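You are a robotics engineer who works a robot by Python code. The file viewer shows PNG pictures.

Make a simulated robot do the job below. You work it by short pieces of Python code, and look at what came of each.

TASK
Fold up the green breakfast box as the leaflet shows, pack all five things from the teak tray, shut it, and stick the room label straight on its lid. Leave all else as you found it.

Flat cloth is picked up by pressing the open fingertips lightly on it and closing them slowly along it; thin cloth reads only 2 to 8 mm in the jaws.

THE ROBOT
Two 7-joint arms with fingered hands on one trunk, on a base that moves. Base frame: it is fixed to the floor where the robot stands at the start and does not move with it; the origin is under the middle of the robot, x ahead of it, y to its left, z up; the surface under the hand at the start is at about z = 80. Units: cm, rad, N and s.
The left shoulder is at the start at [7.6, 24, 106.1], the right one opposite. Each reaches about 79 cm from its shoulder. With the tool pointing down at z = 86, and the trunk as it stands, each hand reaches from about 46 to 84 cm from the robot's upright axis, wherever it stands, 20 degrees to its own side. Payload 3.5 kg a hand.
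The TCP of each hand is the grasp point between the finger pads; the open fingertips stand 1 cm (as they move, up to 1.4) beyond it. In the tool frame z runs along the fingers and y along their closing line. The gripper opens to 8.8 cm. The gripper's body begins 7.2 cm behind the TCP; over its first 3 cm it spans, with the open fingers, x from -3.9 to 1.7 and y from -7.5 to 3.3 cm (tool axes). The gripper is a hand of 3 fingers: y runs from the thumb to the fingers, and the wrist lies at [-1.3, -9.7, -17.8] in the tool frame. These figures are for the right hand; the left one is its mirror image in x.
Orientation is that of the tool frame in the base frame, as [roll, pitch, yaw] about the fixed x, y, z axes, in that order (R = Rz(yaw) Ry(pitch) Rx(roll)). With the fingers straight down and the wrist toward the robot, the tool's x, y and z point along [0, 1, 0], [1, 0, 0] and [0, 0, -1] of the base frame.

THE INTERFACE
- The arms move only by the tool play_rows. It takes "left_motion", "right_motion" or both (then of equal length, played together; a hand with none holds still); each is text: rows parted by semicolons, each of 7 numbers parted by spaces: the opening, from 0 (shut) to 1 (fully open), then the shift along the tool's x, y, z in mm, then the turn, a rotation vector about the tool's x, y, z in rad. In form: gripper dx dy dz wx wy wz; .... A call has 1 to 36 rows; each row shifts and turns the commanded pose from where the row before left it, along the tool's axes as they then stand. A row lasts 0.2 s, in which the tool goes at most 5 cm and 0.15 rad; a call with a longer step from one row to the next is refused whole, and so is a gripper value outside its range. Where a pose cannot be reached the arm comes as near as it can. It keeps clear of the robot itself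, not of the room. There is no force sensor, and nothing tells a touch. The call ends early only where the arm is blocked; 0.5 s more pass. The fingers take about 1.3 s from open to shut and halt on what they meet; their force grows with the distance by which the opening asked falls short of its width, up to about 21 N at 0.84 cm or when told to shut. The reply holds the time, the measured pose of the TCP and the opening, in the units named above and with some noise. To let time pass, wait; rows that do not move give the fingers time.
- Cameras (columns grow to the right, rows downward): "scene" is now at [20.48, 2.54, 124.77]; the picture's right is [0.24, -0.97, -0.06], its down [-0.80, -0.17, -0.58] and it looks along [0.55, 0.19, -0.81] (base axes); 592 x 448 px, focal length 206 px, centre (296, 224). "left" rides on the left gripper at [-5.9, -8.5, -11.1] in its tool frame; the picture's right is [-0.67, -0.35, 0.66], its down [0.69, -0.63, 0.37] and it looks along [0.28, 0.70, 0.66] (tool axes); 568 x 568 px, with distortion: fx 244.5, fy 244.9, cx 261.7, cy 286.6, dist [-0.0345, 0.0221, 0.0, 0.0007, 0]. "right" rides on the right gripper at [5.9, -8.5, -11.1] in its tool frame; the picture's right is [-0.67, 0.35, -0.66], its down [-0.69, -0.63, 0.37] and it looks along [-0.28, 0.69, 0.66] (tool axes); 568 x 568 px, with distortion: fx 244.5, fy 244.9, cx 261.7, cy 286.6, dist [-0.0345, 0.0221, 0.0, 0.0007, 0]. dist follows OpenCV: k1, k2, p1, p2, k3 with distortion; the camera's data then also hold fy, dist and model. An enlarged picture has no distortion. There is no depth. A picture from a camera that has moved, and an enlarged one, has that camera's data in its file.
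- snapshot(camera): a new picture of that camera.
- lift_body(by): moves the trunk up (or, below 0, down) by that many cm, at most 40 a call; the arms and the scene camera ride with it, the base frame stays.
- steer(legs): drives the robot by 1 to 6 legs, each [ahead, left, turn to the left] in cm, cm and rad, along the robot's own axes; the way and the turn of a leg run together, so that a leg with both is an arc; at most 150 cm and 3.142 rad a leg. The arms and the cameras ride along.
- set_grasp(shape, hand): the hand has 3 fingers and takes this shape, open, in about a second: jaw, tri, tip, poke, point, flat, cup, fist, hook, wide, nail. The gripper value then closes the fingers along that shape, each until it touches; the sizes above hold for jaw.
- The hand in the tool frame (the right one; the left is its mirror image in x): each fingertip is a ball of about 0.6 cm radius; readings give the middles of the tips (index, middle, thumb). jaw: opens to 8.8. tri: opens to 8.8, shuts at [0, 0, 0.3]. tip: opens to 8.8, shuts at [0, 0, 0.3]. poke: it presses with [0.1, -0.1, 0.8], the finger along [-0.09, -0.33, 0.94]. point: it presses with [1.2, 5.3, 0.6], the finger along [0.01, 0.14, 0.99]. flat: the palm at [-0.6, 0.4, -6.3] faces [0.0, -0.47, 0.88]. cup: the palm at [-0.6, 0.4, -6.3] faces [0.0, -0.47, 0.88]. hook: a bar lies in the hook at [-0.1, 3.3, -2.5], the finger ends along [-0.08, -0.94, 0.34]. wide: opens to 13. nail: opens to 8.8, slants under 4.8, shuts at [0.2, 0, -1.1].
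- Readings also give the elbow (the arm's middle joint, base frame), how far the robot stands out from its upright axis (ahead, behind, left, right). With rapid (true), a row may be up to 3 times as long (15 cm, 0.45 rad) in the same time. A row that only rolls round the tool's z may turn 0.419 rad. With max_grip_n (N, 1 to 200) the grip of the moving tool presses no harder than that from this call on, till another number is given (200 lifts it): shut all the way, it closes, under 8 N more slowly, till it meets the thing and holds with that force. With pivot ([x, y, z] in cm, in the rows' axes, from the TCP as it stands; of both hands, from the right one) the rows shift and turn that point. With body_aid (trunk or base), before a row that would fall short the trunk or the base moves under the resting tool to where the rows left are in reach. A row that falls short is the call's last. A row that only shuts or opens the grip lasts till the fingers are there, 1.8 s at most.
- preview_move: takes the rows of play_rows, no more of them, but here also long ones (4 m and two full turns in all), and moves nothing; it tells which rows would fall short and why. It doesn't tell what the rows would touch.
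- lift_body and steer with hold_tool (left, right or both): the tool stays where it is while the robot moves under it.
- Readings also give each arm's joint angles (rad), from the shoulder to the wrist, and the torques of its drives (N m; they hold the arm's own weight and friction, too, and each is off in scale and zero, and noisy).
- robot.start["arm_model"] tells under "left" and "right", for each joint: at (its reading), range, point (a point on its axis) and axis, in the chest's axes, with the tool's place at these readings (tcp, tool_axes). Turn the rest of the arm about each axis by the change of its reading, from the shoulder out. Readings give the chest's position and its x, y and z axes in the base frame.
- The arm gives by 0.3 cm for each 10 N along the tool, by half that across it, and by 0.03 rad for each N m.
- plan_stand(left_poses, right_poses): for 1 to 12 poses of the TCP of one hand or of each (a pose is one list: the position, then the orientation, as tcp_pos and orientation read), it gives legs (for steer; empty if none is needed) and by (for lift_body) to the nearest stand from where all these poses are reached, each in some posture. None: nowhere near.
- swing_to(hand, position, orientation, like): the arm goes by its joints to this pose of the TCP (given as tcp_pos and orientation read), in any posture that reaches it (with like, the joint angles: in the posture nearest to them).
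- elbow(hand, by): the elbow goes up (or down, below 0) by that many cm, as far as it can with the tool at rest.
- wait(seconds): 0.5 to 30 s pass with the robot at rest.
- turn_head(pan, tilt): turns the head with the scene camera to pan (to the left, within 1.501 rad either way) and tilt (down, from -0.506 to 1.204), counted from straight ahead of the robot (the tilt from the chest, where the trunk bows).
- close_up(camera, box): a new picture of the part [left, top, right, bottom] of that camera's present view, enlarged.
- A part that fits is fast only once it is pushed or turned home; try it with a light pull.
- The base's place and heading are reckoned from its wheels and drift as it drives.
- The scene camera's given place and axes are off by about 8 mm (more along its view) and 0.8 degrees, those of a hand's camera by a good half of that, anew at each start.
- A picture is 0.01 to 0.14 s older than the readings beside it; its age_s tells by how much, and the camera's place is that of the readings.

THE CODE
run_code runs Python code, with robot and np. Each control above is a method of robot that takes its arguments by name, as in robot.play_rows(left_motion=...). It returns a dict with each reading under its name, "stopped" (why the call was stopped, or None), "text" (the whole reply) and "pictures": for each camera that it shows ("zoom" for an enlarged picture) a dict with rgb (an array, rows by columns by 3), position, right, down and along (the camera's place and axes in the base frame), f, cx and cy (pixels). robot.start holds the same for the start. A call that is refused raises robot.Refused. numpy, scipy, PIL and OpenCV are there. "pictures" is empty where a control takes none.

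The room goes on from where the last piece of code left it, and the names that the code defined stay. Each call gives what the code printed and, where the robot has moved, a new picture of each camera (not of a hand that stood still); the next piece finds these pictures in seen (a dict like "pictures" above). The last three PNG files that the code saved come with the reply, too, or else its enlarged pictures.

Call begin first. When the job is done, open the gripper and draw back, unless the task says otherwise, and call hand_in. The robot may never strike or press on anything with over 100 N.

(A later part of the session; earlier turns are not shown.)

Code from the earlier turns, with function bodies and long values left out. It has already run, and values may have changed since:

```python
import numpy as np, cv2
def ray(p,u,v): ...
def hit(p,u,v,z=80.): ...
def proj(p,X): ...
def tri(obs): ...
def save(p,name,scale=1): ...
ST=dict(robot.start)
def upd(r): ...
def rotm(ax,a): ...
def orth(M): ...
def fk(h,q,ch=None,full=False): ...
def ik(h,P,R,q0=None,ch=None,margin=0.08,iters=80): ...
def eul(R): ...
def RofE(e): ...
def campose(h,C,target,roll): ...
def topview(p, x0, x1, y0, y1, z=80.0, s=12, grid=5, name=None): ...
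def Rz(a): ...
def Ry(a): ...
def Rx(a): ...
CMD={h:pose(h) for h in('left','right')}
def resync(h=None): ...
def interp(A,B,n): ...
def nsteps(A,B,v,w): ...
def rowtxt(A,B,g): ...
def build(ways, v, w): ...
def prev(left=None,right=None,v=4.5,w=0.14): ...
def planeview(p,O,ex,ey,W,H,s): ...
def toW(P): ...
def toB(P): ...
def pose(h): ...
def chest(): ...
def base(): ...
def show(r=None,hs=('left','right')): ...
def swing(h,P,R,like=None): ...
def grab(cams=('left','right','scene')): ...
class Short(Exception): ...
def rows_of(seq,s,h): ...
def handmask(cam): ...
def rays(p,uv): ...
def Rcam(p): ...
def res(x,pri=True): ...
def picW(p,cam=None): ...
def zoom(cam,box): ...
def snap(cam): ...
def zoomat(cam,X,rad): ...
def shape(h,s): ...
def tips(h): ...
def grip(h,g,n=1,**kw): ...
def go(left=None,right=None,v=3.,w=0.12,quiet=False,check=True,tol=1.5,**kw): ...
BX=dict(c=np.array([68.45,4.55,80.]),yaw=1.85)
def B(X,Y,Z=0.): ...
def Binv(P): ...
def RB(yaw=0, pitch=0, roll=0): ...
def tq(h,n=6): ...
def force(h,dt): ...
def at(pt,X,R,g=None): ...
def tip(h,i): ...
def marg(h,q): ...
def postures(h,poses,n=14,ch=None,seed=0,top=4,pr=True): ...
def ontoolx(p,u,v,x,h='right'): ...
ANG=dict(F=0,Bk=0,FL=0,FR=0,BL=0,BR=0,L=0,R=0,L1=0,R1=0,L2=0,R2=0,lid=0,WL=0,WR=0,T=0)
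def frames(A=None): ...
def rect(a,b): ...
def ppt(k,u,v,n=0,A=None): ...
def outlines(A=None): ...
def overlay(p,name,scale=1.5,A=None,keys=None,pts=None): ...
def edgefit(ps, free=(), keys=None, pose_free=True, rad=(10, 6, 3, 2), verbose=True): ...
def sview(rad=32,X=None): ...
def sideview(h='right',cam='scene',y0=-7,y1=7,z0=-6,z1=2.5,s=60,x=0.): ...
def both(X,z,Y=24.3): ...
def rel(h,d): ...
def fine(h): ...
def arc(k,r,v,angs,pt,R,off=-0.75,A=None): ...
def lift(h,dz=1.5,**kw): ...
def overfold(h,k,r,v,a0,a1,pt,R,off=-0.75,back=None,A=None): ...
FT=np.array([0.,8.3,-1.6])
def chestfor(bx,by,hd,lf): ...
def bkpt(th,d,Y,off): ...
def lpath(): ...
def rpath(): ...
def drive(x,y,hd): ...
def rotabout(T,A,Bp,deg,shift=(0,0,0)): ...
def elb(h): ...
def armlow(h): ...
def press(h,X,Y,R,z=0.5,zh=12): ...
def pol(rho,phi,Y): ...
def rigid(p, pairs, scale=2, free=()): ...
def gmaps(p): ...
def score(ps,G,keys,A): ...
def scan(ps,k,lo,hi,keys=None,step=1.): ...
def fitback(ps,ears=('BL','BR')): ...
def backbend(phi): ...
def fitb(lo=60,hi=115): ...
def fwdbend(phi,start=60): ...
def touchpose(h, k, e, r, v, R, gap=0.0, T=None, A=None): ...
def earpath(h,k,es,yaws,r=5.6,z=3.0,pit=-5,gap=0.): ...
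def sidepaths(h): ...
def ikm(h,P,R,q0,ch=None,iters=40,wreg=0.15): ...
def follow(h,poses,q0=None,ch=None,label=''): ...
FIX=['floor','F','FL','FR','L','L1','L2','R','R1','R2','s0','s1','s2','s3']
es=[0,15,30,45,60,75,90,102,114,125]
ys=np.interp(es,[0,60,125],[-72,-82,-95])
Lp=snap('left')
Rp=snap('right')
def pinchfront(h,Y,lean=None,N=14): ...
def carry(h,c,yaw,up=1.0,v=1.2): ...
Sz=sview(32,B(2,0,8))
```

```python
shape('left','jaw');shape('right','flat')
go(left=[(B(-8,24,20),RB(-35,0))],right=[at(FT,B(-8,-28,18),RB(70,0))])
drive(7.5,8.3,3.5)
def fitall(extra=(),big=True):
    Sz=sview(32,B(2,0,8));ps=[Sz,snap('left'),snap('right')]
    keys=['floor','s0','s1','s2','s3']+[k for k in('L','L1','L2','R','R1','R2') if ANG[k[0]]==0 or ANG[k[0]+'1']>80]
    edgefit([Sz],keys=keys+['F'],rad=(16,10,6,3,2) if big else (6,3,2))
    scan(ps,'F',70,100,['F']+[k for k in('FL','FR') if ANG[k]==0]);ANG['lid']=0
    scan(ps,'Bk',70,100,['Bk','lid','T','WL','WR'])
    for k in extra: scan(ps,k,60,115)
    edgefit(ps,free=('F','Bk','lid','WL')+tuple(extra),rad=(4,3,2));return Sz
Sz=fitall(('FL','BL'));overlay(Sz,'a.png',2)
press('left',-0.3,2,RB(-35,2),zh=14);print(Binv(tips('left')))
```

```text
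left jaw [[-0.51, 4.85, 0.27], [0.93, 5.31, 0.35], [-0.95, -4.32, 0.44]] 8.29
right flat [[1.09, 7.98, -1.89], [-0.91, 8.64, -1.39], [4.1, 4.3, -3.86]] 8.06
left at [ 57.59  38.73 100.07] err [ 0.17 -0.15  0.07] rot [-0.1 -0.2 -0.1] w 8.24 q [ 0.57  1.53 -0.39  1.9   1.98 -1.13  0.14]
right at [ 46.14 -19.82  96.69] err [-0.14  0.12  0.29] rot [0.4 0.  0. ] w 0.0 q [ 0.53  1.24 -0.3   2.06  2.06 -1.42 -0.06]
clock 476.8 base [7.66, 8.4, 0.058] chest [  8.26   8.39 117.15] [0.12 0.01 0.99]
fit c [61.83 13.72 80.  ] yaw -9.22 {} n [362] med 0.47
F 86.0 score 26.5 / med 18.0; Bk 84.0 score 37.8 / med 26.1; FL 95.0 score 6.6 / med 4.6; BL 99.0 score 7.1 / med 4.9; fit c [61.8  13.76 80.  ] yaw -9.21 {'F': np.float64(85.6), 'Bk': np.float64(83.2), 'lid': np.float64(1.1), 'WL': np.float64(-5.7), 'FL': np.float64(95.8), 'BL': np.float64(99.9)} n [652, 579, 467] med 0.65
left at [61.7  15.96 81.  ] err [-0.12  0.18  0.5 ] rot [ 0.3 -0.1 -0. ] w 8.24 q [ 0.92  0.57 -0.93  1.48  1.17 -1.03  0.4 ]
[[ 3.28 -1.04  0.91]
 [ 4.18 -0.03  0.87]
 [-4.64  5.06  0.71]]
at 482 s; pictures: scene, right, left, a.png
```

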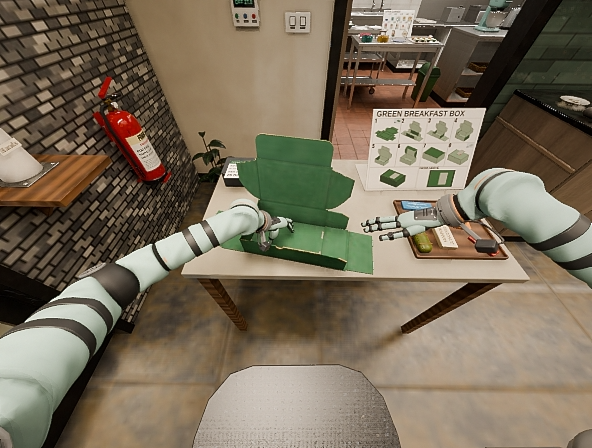

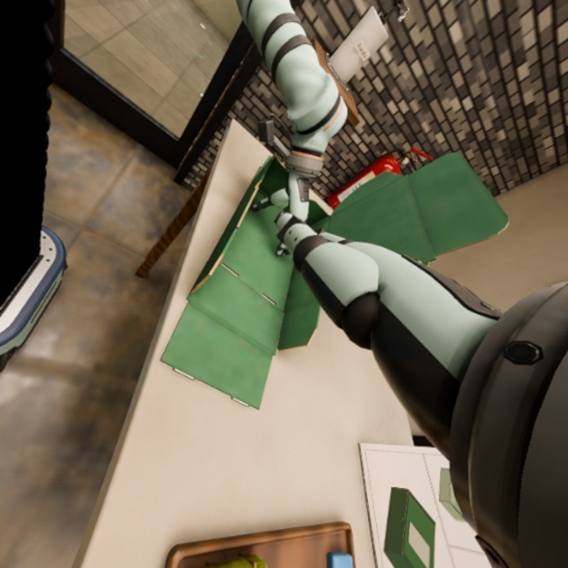

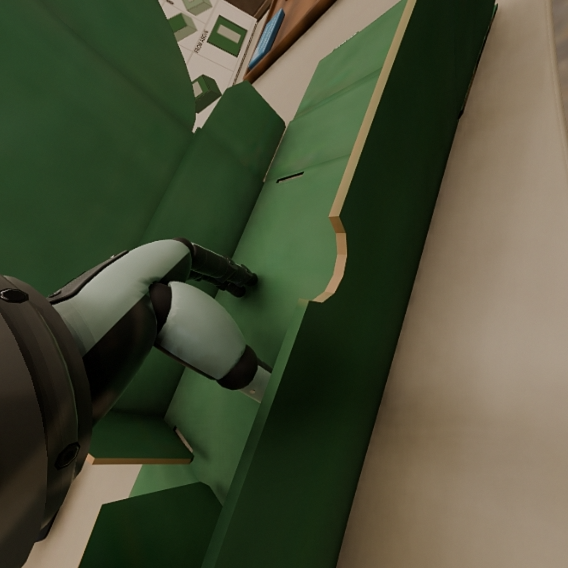

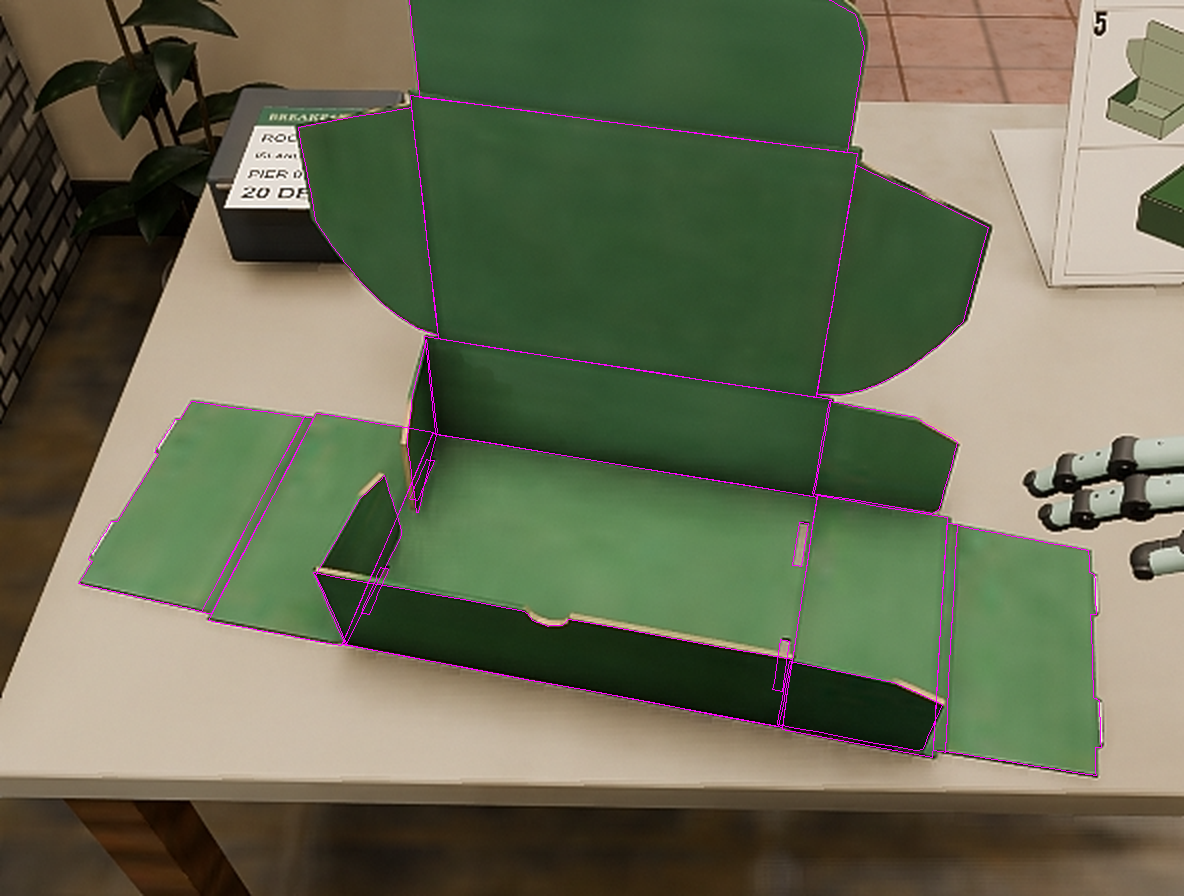

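```python
FTr=FT.copy()
es=[0,15,30,45,60,75,90,104,116];ys=np.interp(es,[0,60,125],[72,82,95])
go(right=[at(FT,B(-9,-25,13),RB(72,0))]+earpath('right','FR',[0],[72],r=10.5,z=6,gap=2)+earpath('right','FR',[0],[72],gap=1.0),quiet=True);fine('right')
print(Binv(tips('right')),armlow('right'))
go(right=earpath('right','FR',es,ys),v=1.3);print(Binv(tips('right')))
Sz=sview(20,B(0,-8,4));scan([Sz],'F',70,100);scan([Sz],'FR',90,140)
go(right=earpath('right','FR',[100,85,70],[90,87,85]),v=2,quiet=True)
go(right=[at(FT,B(-2,-22,8),RB(82,0))],quiet=True)
es=[0,15,30,45,60,75,90,105,121];ys=np.interp(es,[0,60,134],[88,82,75])
go(right=[at(FT,B(8,-25,9),RB(85,5))]+earpath('right','BR',[0],[88],r=10.5,z=5,gap=1.5)+earpath('right','BR',[0],[88],gap=1.0),quiet=True);fine('right')
print(Binv(tips('right')),armlow('right'))
go(right=earpath('right','BR',es,ys),v=1.3);print(Binv(tips('right')))
Sz=sview(20,B(0,-8,4));scan([Sz],'BR',90,140)
go(right=earpath('right','BR',[105,85,70],[78,80,82]),v=2,quiet=True)
go(right=[at(FT,B(3,-22,8),RB(82,0)),at(FT,B(0,-30,12),RB(82,5))],quiet=True)
Sz=fitall(('FR','BR'),big=False);overlay(Sz,'a.png',2)
```

```text
[[-11.62 -17.45   3.31]
 [ -9.75 -17.24   3.06]
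 [-15.04 -19.7    5.58]] [[ 22.6  -38.85  99.46]
 [ 30.02 -32.82  98.69]
 [ 41.64 -17.36 100.75]
 [ 42.97 -14.76  96.09]]
right at [56.55 -4.19 82.42] err [ 0.06  0.07 -0.09] rot [-0.1  0.1 -0.1] w 0.0 q [ 0.75  0.73 -0.65  1.6   1.75 -1.49 -0.31]
[[ -3.61 -10.35   3.63]
 [ -1.9   -9.22   3.92]
 [ -5.98 -13.68   5.89]]
F 85.0 score 5.2 / med 3.6; FR 120.0 score 1.9 / med 0.9; [[ 10.01 -17.97   2.99]
 [ 11.81 -17.61   2.32]
 [  7.35 -21.08   5.24]] [[ 39.24 -27.01 103.47]
 [ 48.6  -27.02 101.38]
 [ 67.43 -22.24 100.63]
 [ 68.02 -19.37  95.97]]
right at [59.45 -4.57 82.7 ] err [-0.18  0.05 -0.05] rot [ 0.1 -0.3  0.2] w 0.0 q [ 0.76  0.74 -0.66  1.59  1.58 -1.36 -0.07]
[[  1.61 -10.49   3.88]
 [  3.5   -9.85   3.73]
 [ -1.53 -12.76   6.18]]
BR 119.0 score 1.9 / med 1.2; fit c [61.8  13.65 80.  ] yaw -9.36 {} n [309] med 0.56
F 86.0 score 16.2 / med 9.9; Bk 88.0 score 33.2 / med 20.9; FR 84.0 score 6.8 / med 3.9; BR 90.0 score 6.4 / med 4.3; fit c [61.92 13.62 80.  ] yaw -9.19 {'F': np.float64(85.3), 'Bk': np.float64(88.1), 'lid': np.float64(0.1), 'WL': np.float64(-3.8), 'FR': np.float64(84.8), 'BR': np.float64(88.8)} n [504, 267, 573] med 0.74
at 506 s; pictures: scene, right, left, a.png
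```

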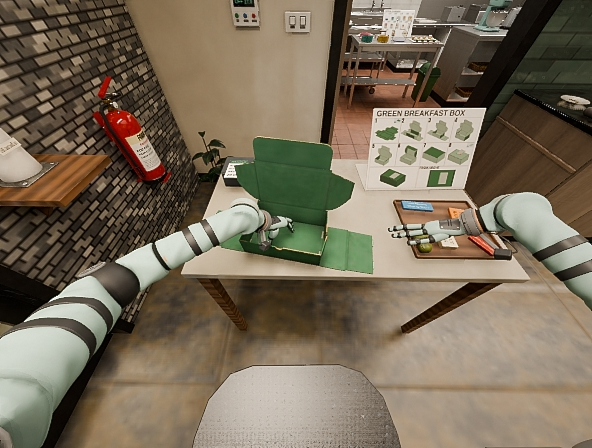

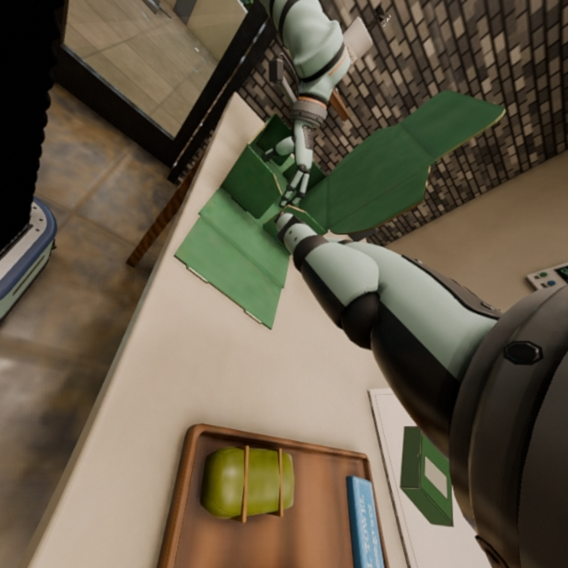

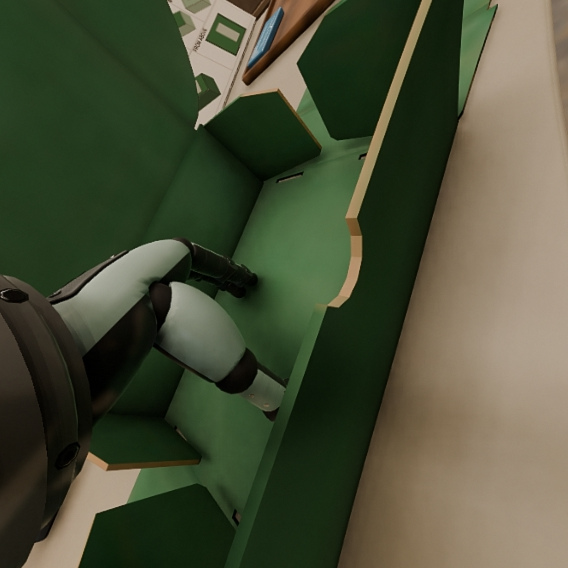

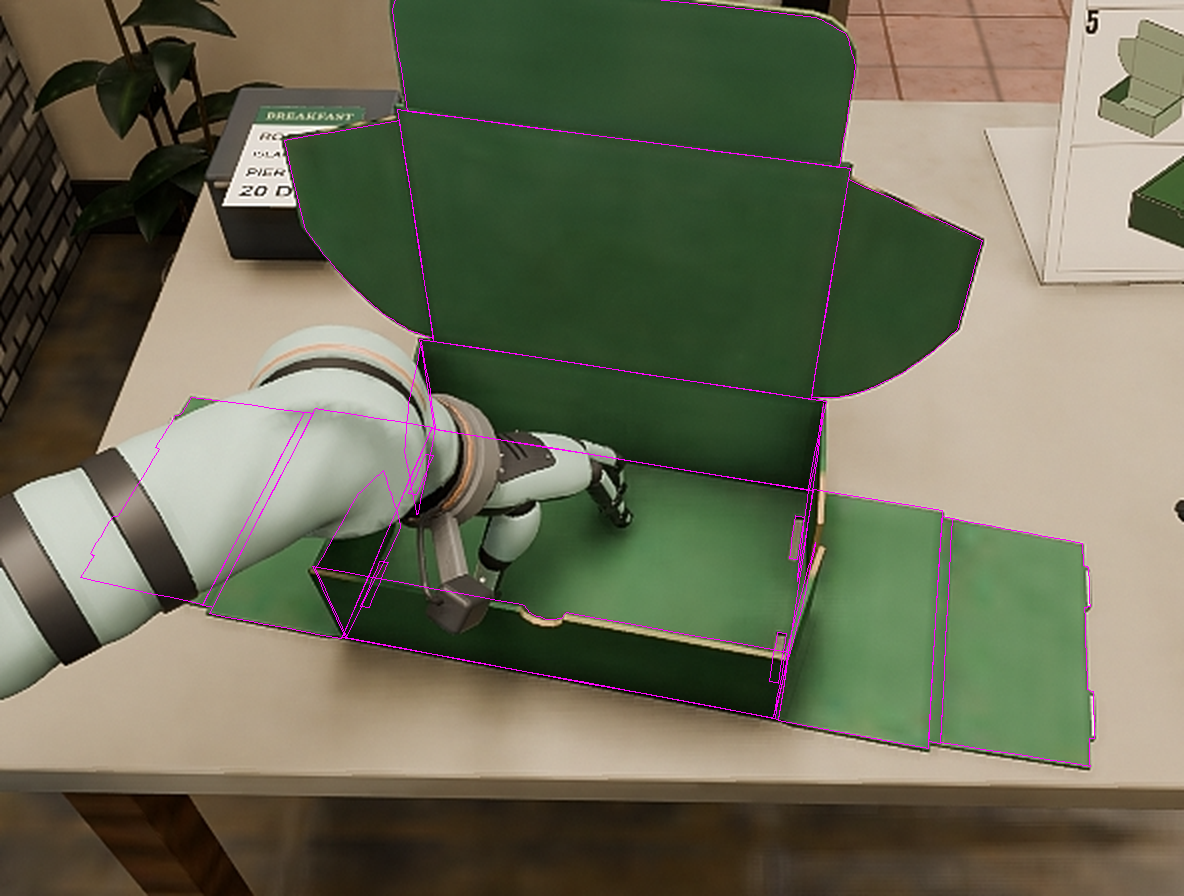

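```python
lift('left',11,v=2)
go(right=[at(FT,B(-1,-33,8),RB(88,17))],quiet=True)
pinchfront('left',-6,lean=-3)
G0=CMD['left'];pa,pb=B(-8,13),B(8,13)
go(left=[rotabout(G0,pa,pb,-a) for a in(3,7,11)],v=1.2)
go(right=[at(FT,B(-1,-32,2),RB(88,17))]);fine('right');print(armlow('right'))
Sz=sview(26,B(0,-10,4));Rz_=zoomat('right',B(0,-27,4),9);save(Sz,'a.png',1.5);save(Rz_,'b.png',1.5)
```

```text
pinch [[-8.32 -6.38  5.15]
 [-8.17 -5.    5.2 ]
 [-9.35 -5.85  5.35]]
left at [52.76 10.58 89.02] err [-0.05  0.16  0.07] rot [-0.2  0.4  0.3] w 0.04 q [ 1.    0.58 -1.    1.97  1.1  -1.68  1.75]
right at [ 54.23 -25.36  77.8 ] err [-0.14 -0.22 -0.24] rot [ 0.3 -0.1 -0. ] w 0.0 q [ 0.35  0.89 -0.19  1.2   2.36 -1.58 -1.13]
[[ 24.61 -37.33  98.47]
 [ 33.39 -39.6   95.36]
 [ 52.62 -39.53  92.43]
 [ 53.49 -35.18  89.19]]
at 522 s; pictures: scene, right, left, a.png, b.png
```

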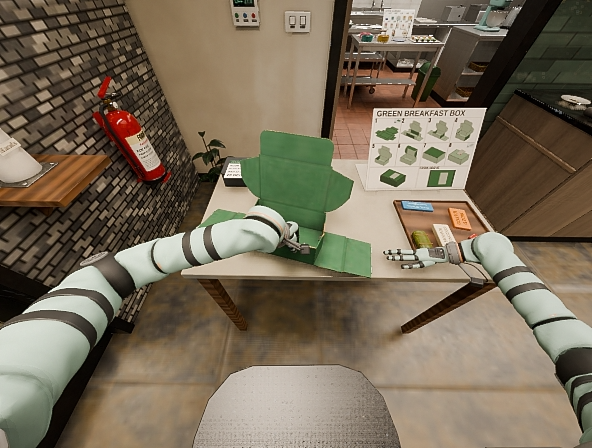

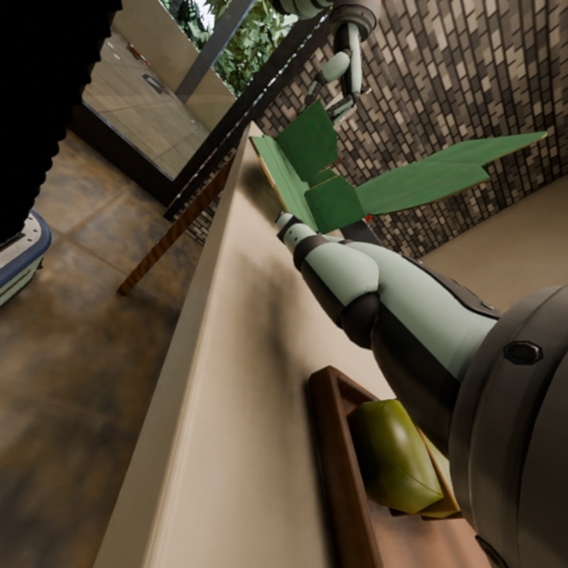

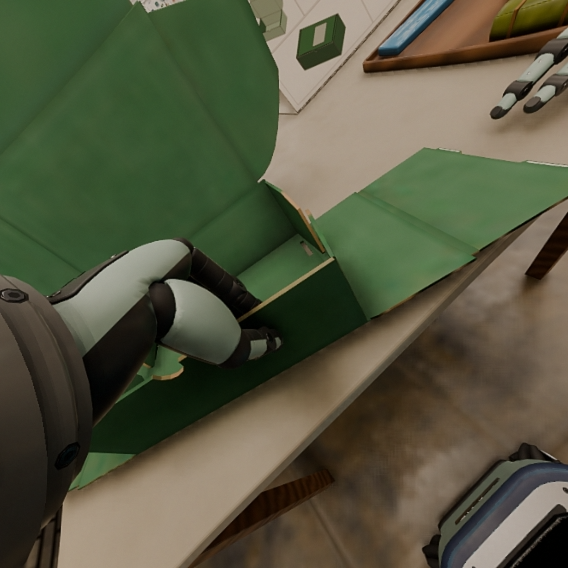

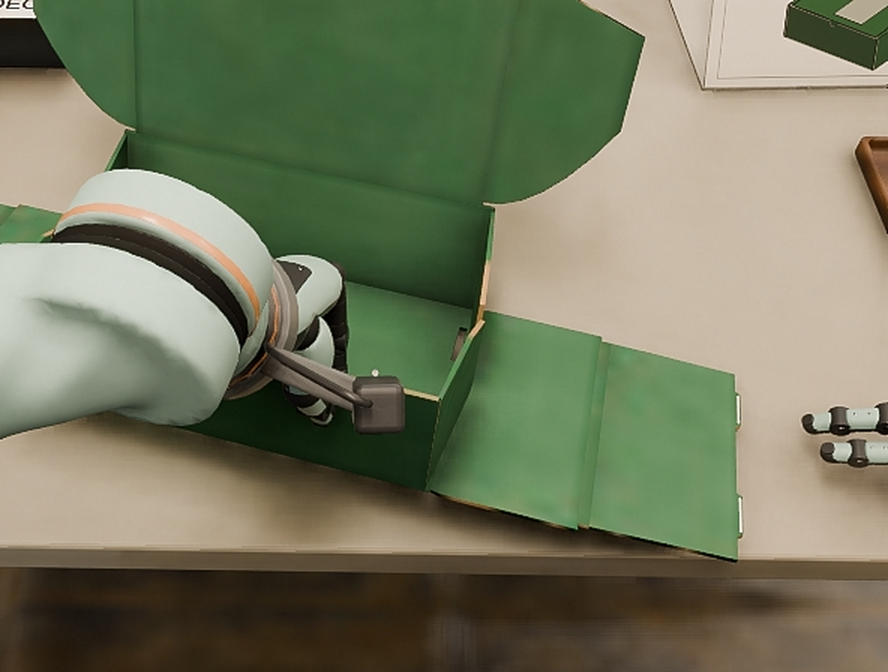

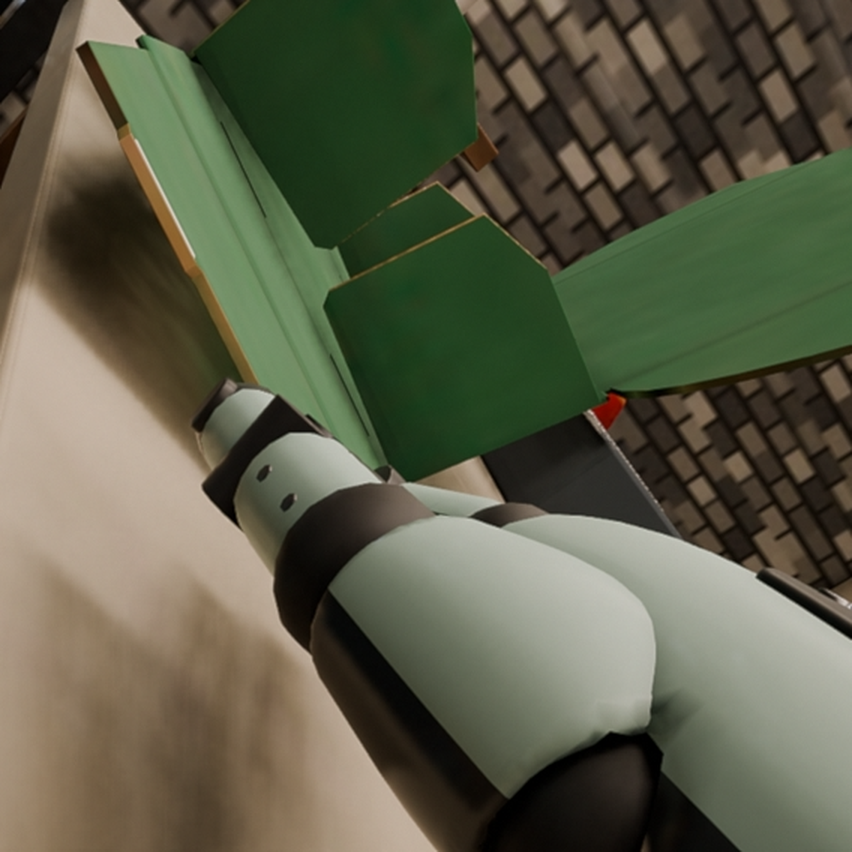

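```python
Lp=snap('left')
print([Binv(tri(o)[0]) for o in([(Sz,736/1.5,560/1.5),(Rz_,82/1.5,46/1.5)],[(Sz,734/1.5,374/1.5),(Lp,425,148)])])
go(left=[rotabout(G0,pa,pb,-15,(0,0,1.0))],v=1.0)
Sz=sview(26,B(0,-10,4));Rz_=zoomat('right',B(0,-27,4),9);save(Sz,'a.png',1.5);save(Rz_,'b.png',1.5)
```

```text
[array([-10.23, -26.71,   3.38]), array([  3.98, -27.91,  -0.06])]
left at [53.04 11.14 91.18] err [0.13 0.06 0.02] rot [0.  0.2 0.2] w 0.03 q [ 0.99  0.63 -0.94  2.01  1.15 -1.63  1.73]
at 523 s; pictures: scene, left, a.png, b.png
```

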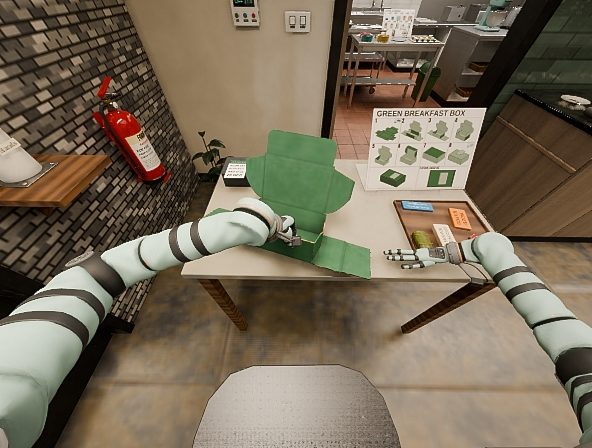

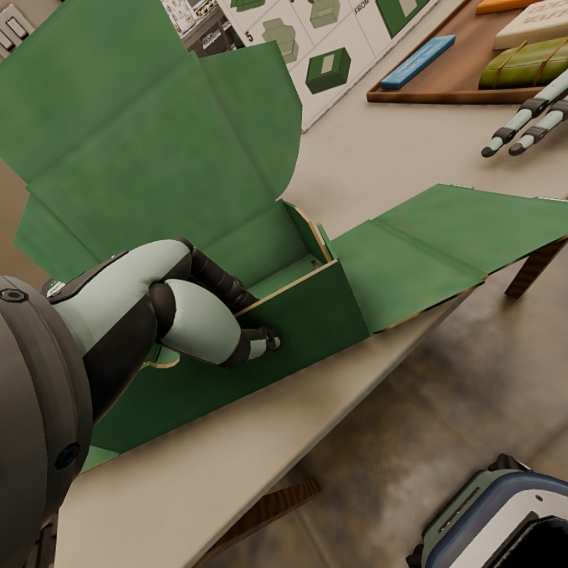

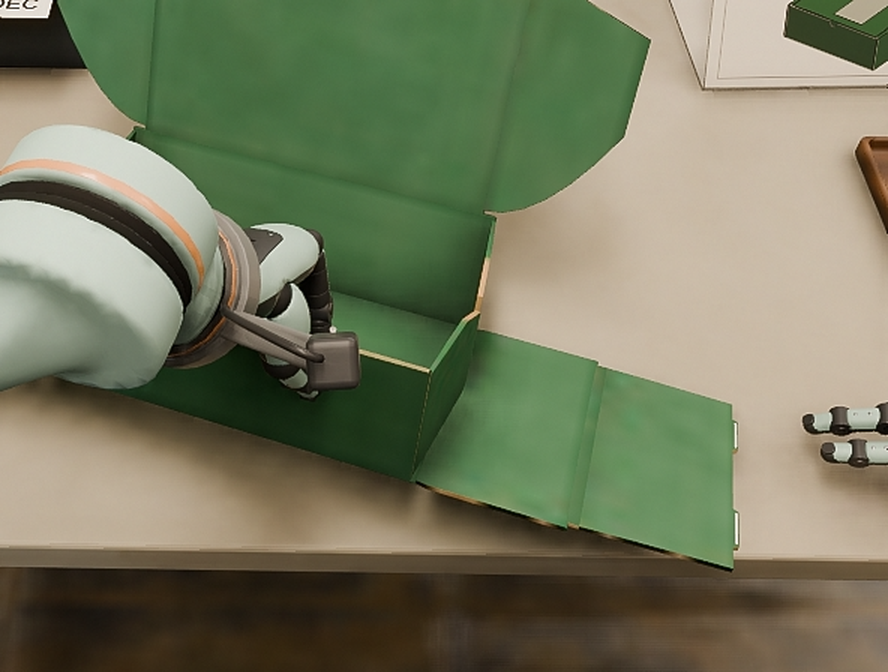

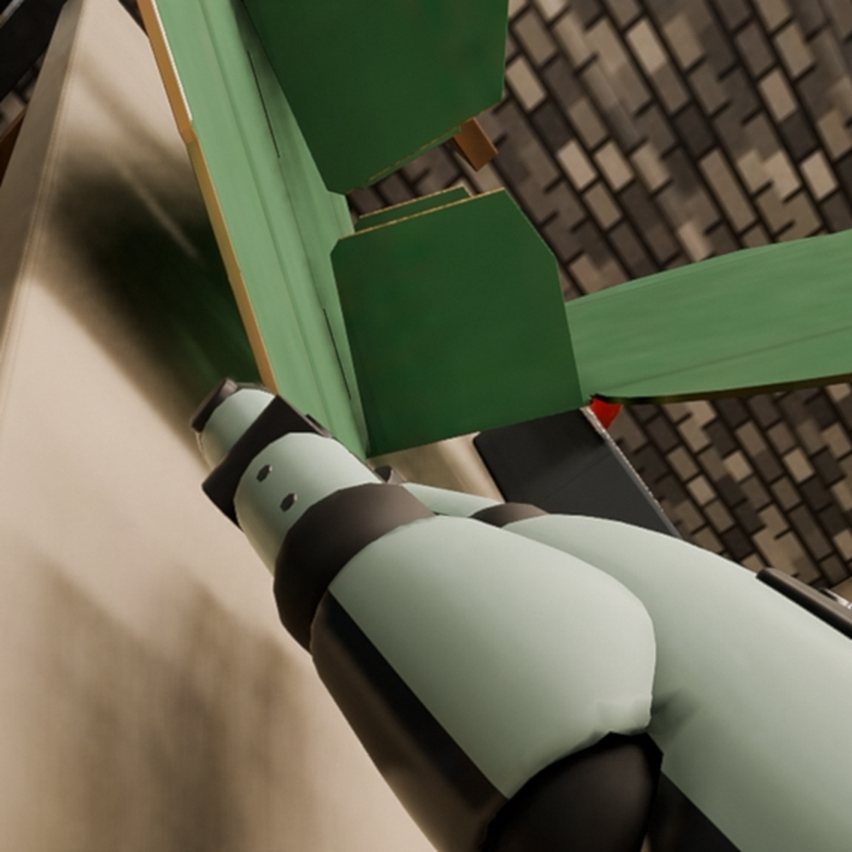

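```python
go(right=[at(FT,B(-5.5,-30,1.0),RB(88,19))],v=1.5,quiet=True)
go(right=[at(FT,B(-5.5,-24,1.0),RB(88,19))],v=1.5)
Sz=sview(26,B(0,-10,4));save(Sz,'b.png',1.5)
go(left=[rotabout(G0,pa,pb,-11,(0,0,0.3))],right=[at(FT,B(-5,-24,1.0),RB(88,19))],v=1.0,quiet=True)
go(left=[rotabout(G0,pa,pb,-0.3)],right=[at(FT,B(-3,-24.5,1.0),RB(88,19))],v=1.0)
Sz=sview(26,B(0,-10,4));overlay(Sz,'a.png',1.5)
```

```text
right at [ 51.28 -16.31  77.12] err [0.05 0.07 0.34] rot [-0.3  0.  -0.3] w 0.0 q [ 0.23  0.81 -0.24  1.52  2.15 -1.35 -1.02]
left at [52.39  9.31 85.57] err [-0.2   0.23  0.05] rot [-0.3  0.1  0.1] w 0.04 q [ 1.03  0.45 -1.12  1.87  1.04 -1.83  1.81]
right at [ 53.63 -16.81  76.79] err [0.01 0.46 0.01] rot [-0.2 -0.  -0.3] w 0.0 q [ 0.31  0.79 -0.25  1.41  2.18 -1.4  -1.04]
at 528 s; pictures: scene, right, left, b.png, a.png
```

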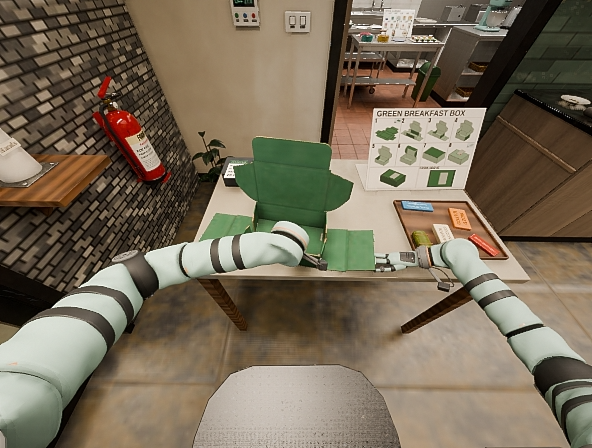

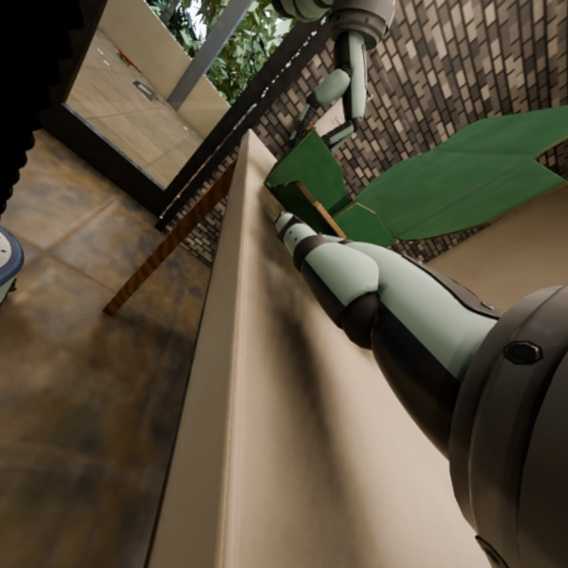

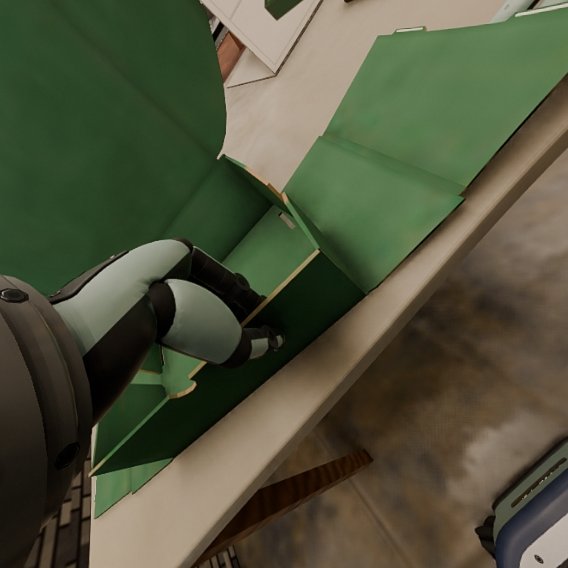

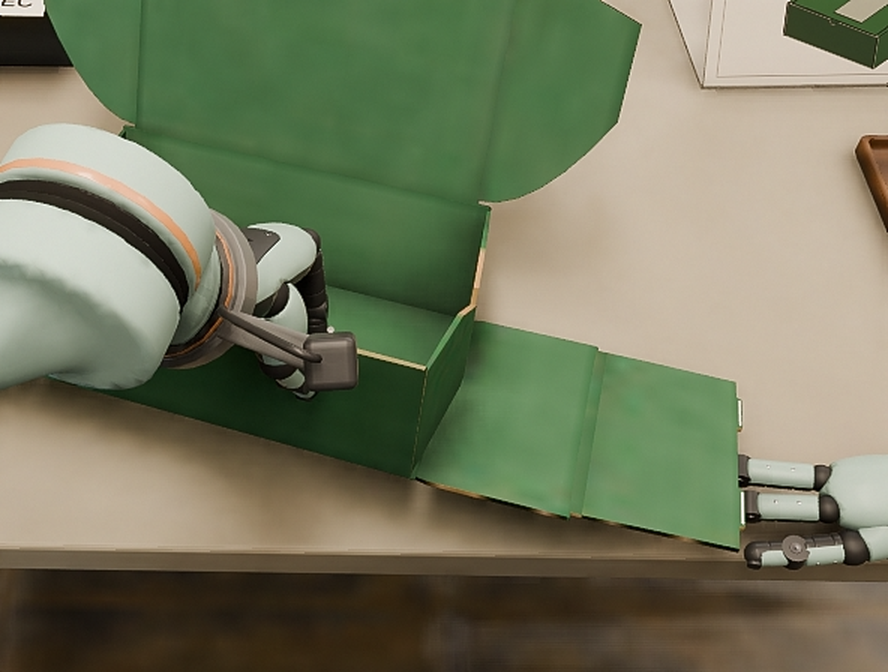

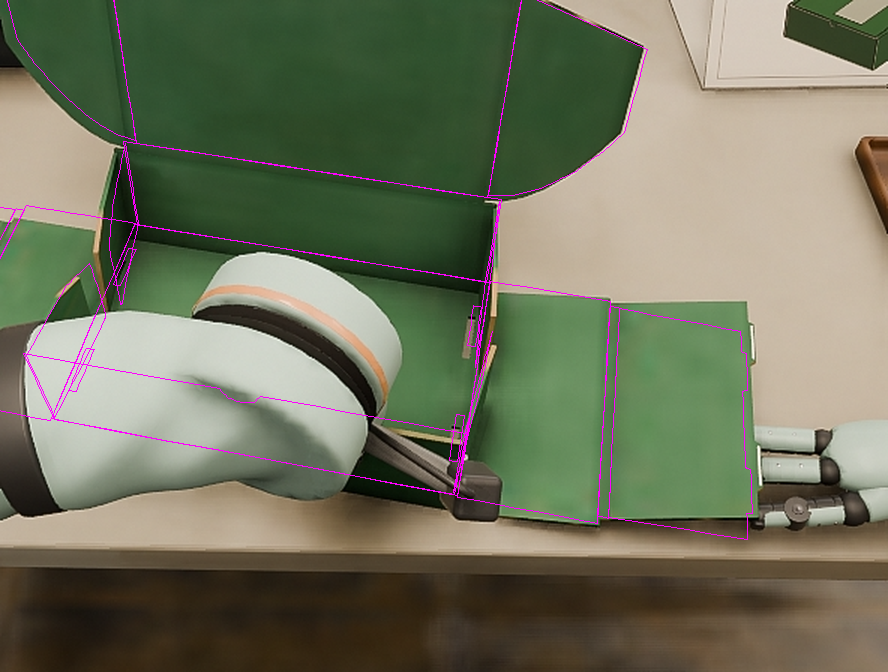

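```python
grip('left',0.42,3,max_grip_n=200);lift('left',9,v=2);go(left=[(B(-1,4,14),RB(-35,2))],quiet=True);grip('left',1,4)
Sz=sview(32,B(2,0,8));BASEK=['floor','s0','s1','s2','s3','F']
ANG.update(R=12,R1=2,R2=2)
edgefit([Sz],keys=BASEK+['L','L1','L2'],rad=(16,10,6,3,2))
press('left',-0.3,4,RB(-35,2),zh=14);print(Binv(tips('left')))
Sz=fitall(big=False);ps=[Sz,snap('left')];edgefit(ps,free=('R','R1'),pose_free=False,rad=(8,5,3,2));overlay(Sz,'a.png',2);print(Binv(tips('right')))
```

```text
fit c [60.97 14.16 80.  ] yaw -8.27 {} n [309] med 0.43
left at [61.25 18.04 80.98] err [ 0.   -0.12  0.48] rot [ 0.1 -0.1  0. ] w 8.07 q [ 0.85  0.59 -0.83  1.52  1.17 -1.08  0.36]
[[ 3.45  0.73  0.97]
 [ 4.35  1.75  0.89]
 [-4.48  6.85  0.73]]
fit c [60.9 14.1 80. ] yaw -8.50 {} n [238] med 0.28
F 88.0 score 17.3 / med 12.5; Bk 85.0 score 31.7 / med 21.1; fit c [60.89 14.12 80.  ] yaw -8.50 {'F': np.float64(87.9), 'Bk': np.float64(83.9), 'lid': np.float64(1.5), 'WL': np.float64(-3.6)} n [500, 251, 412] med 0.72
fit c [60.89 14.12 80.  ] yaw -8.50 {'R': np.float64(9.1), 'R1': np.float64(5.8)} n [513, 259] med 0.51
[[ -3.22 -24.85   1.26]
 [ -1.41 -24.02   1.4 ]
 [ -5.92 -28.47   2.07]]
at 547 s; pictures: scene, left, a.png
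```

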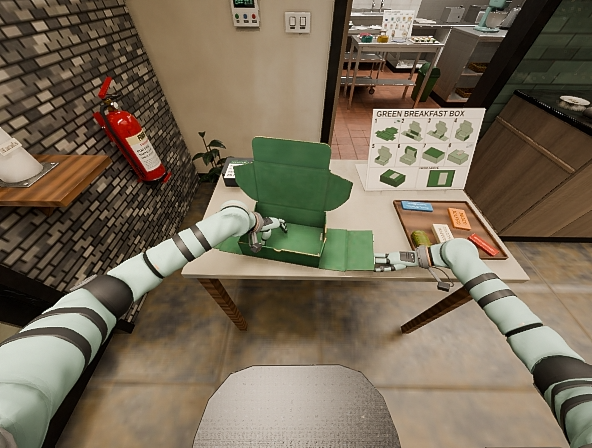

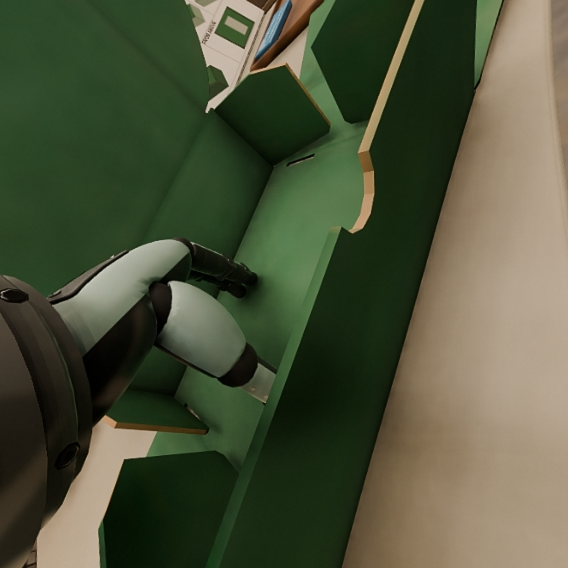

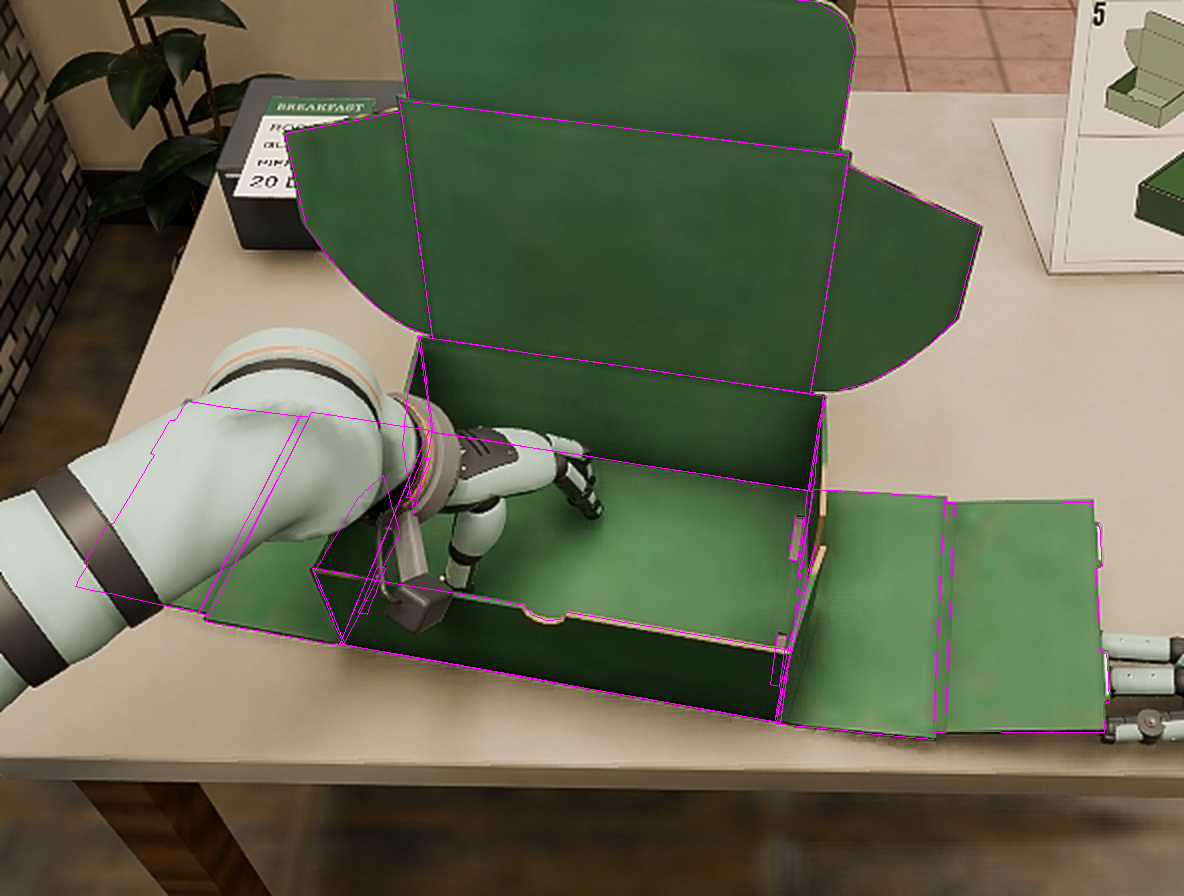

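```python
def spol(s,rho,phi,X=0.): return B(X,s*(12.2+rho*np.cos(np.radians(phi))),0.15+rho*np.sin(np.radians(phi)))
MT_=np.array([0,8.5,-1.7])
def wallup(h,s,X0,last=81):
    W=[(12.2,10,X0,19),(11.5,20,X0*.6,19),(10,30,X0*.3,19),(8.5,40,0,18),(7.2,50,0,16),(6.8,60,0,14),(6.8,70,0,12),(6.8,76,0,12),(6.8,last,0,12)]
    go(**{h:[at(MT_,spol(s,r_,a,X),RB(-88*s,p)) for r_,a,X,p in W]},v=1.2)
wallup('right',-1,-2.5)
ANG.update(R=88,R1=1,R2=1,FR=89,BR=89);Sz=sview(24,B(0,-6,8));Lp=snap('left');overlay(Sz,'a.png',2);overlay(Lp,'b.png',1.5);print(Binv(tips('right')))
```

```text
right at [57.23 -6.45 84.07] err [-0.24  0.38  0.63] rot [ 1.5 -0.9 -0. ] w 0.0 q [ 0.56  0.77 -0.43  1.59  1.94 -1.31 -0.62]
[[ -1.25 -13.6    7.8 ]
 [  0.54 -12.7    7.87]
 [ -3.9  -17.08   8.95]]
at 552 s; pictures: scene, right, left, a.png, b.png
```

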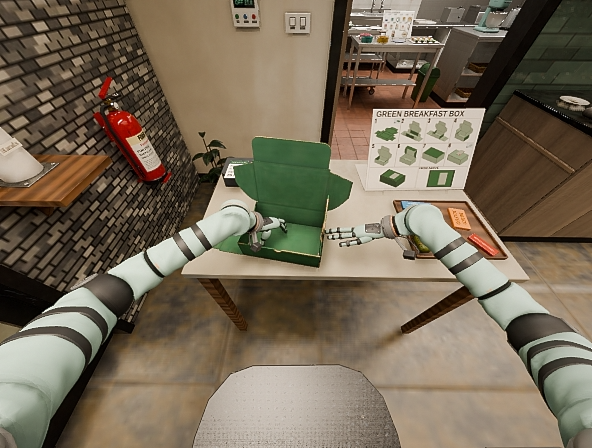

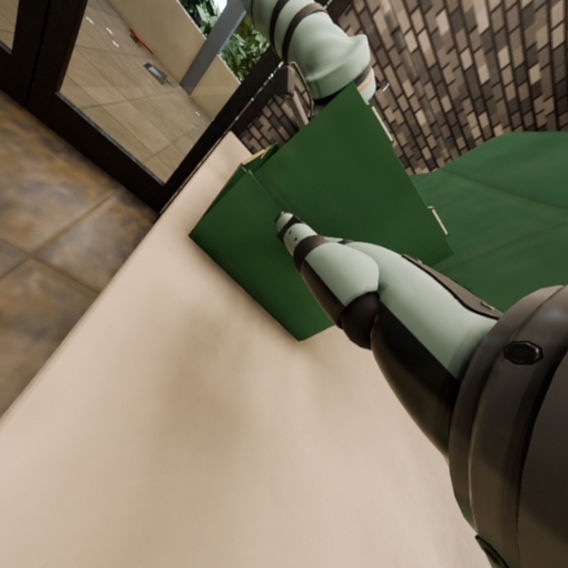

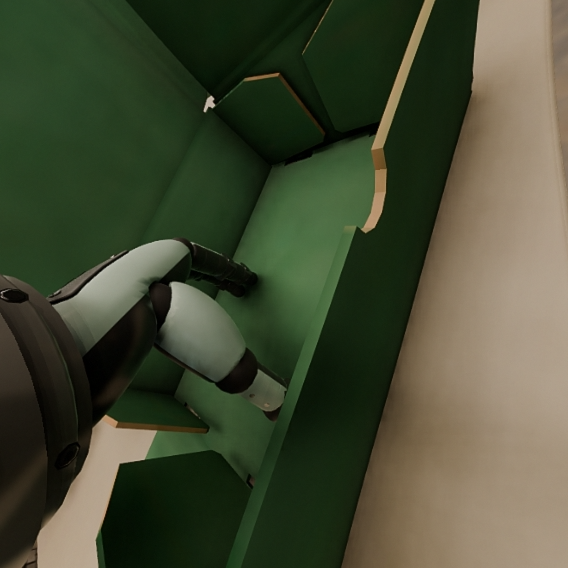

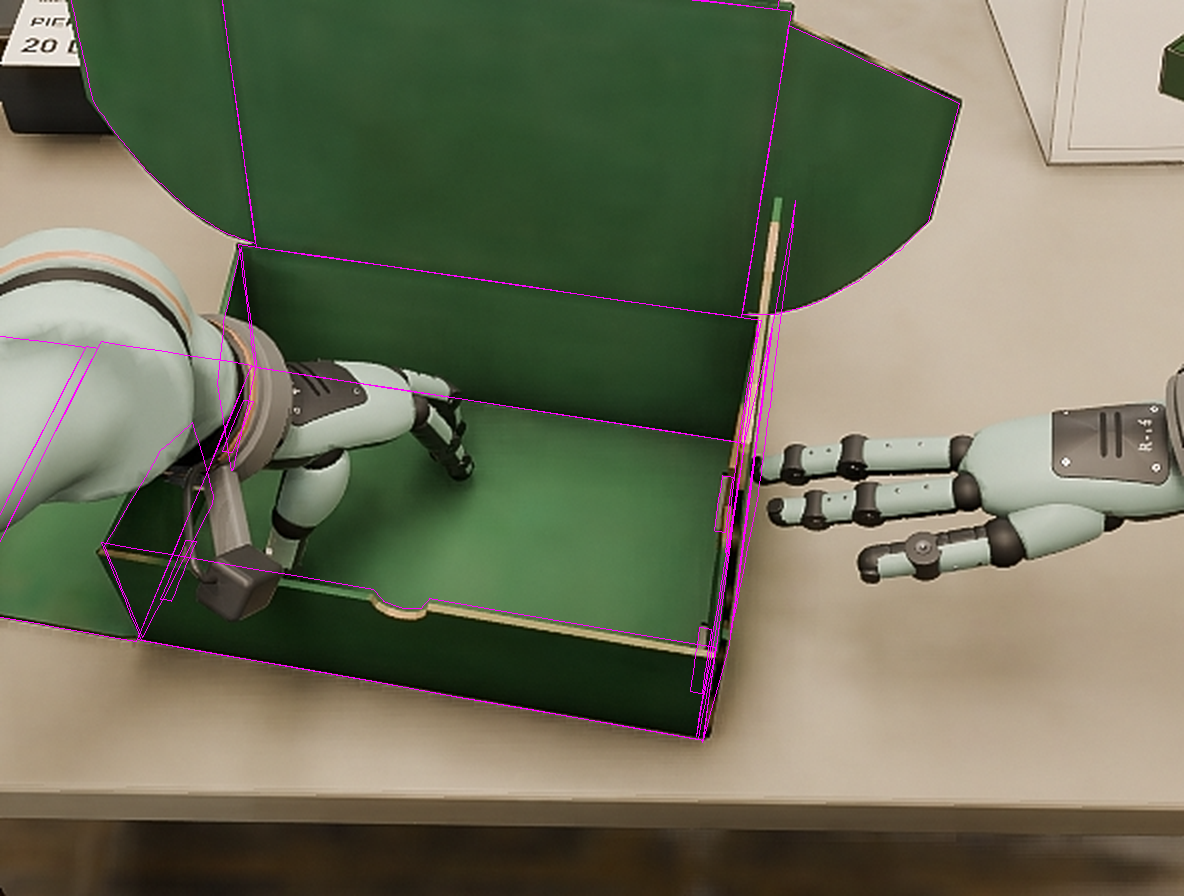

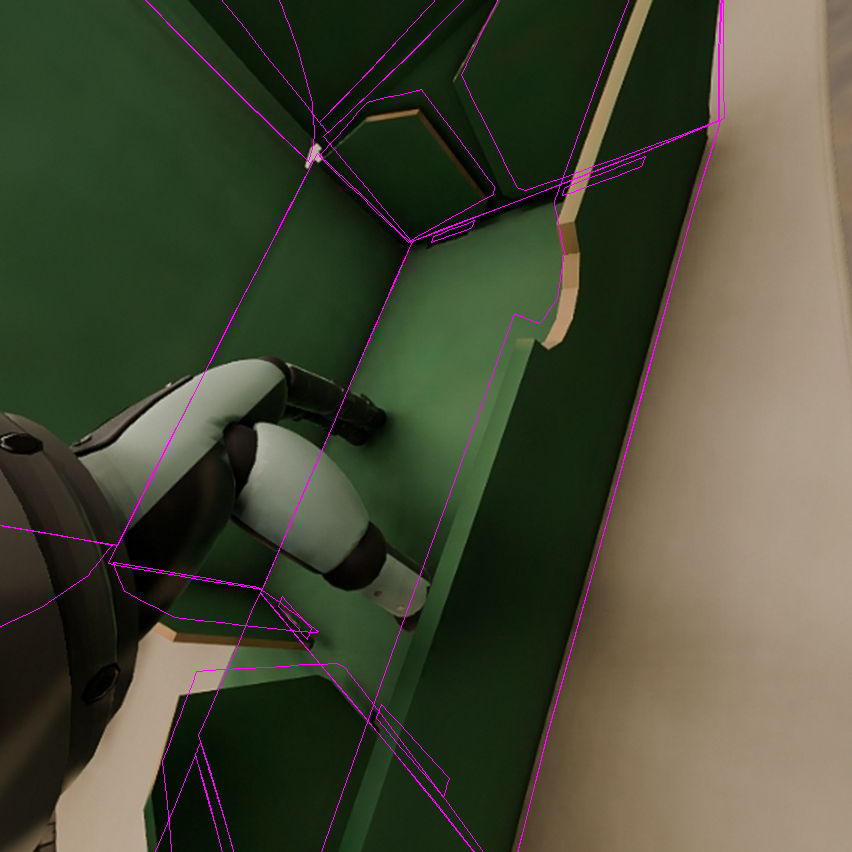

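```python
go(right=[at(MT_,spol(-1,6.8,a),RB(88,12)) for a in(70,58,46,36)]+[at(MT_,B(0,-27,5),RB(88,12)),at(MT_,B(0,-29,16),RB(88,12))],v=1.5)
shape('right','jaw');upd(robot.wait(seconds=1))
Sz=sview(24,B(0,-6,8));Lp=snap('left');Rp=snap('right');ANG.update(R1=0,R2=0)
scan([Sz,Lp,Rp],'R',35,90,['R','R2']);edgefit([Sz,Rp],free=('R','R1','F','Bk','FR','BR'),rad=(5,3,2));overlay(Sz,'a.png',2)
JT={}
for g in(1,0.8,0.6,0.5,0.4,0.3,0.2,0.1):
    grip('right',g,2);JT[g]=np.array(ST['right_fingertips']);print(g,ST['right_gripper_width'],JT[g].ravel())
grip('right',1,3)
```

```text
right at [ 55.21 -22.04  92.7 ] err [0.06 0.35 0.13] rot [-0.1 -0.3  0. ] w 0.0 q [ 0.45  1.15 -0.22  1.6   2.4  -1.54 -0.7 ]
right jaw [[0.49, 4.93, 0.25], [-0.94, 5.12, 0.25], [0.99, -4.21, 0.38]] 8.16
R 89.0 score 14.2 / med 9.1; fit c [60.94 14.01 80.  ] yaw -8.15 {'R': np.float64(89.2), 'R1': np.float64(2.9), 'F': np.float64(86.0), 'Bk': np.float64(84.1), 'FR': np.float64(91.6), 'BR': np.float64(91.0)} n [494, 450] med 0.58
1 8.8 [ 0.47  4.91  0.23 -0.93  5.02  0.43  0.01 -5.01  0.15]
0.8 6.96 [ 0.58  4.07  0.37 -0.93  4.04  0.31  0.04 -4.02  0.29]
0.6 5.26 [ 0.48  3.3   0.42 -0.89  3.32  0.29  0.02 -3.16  0.16]
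0.5 4.42 [ 0.42  2.79  0.46 -0.87  2.88  0.28 -0.07 -2.76  0.3 ]
0.4 3.6 [ 0.48  2.24  0.33 -0.78  2.35  0.29 -0.02 -2.35  0.23]
0.3 2.89 [ 0.52  1.92  0.36 -0.89  1.87  0.39 -0.01 -2.03  0.2 ]
0.2 1.98 [ 0.52  1.38  0.36 -0.9   1.59  0.26 -0.01 -1.5   0.15]
0.1 0.99 [ 0.47  1.04  0.38 -0.95  1.04  0.34  0.07 -1.04  0.16]
at 580 s; pictures: scene, right, a.png
```

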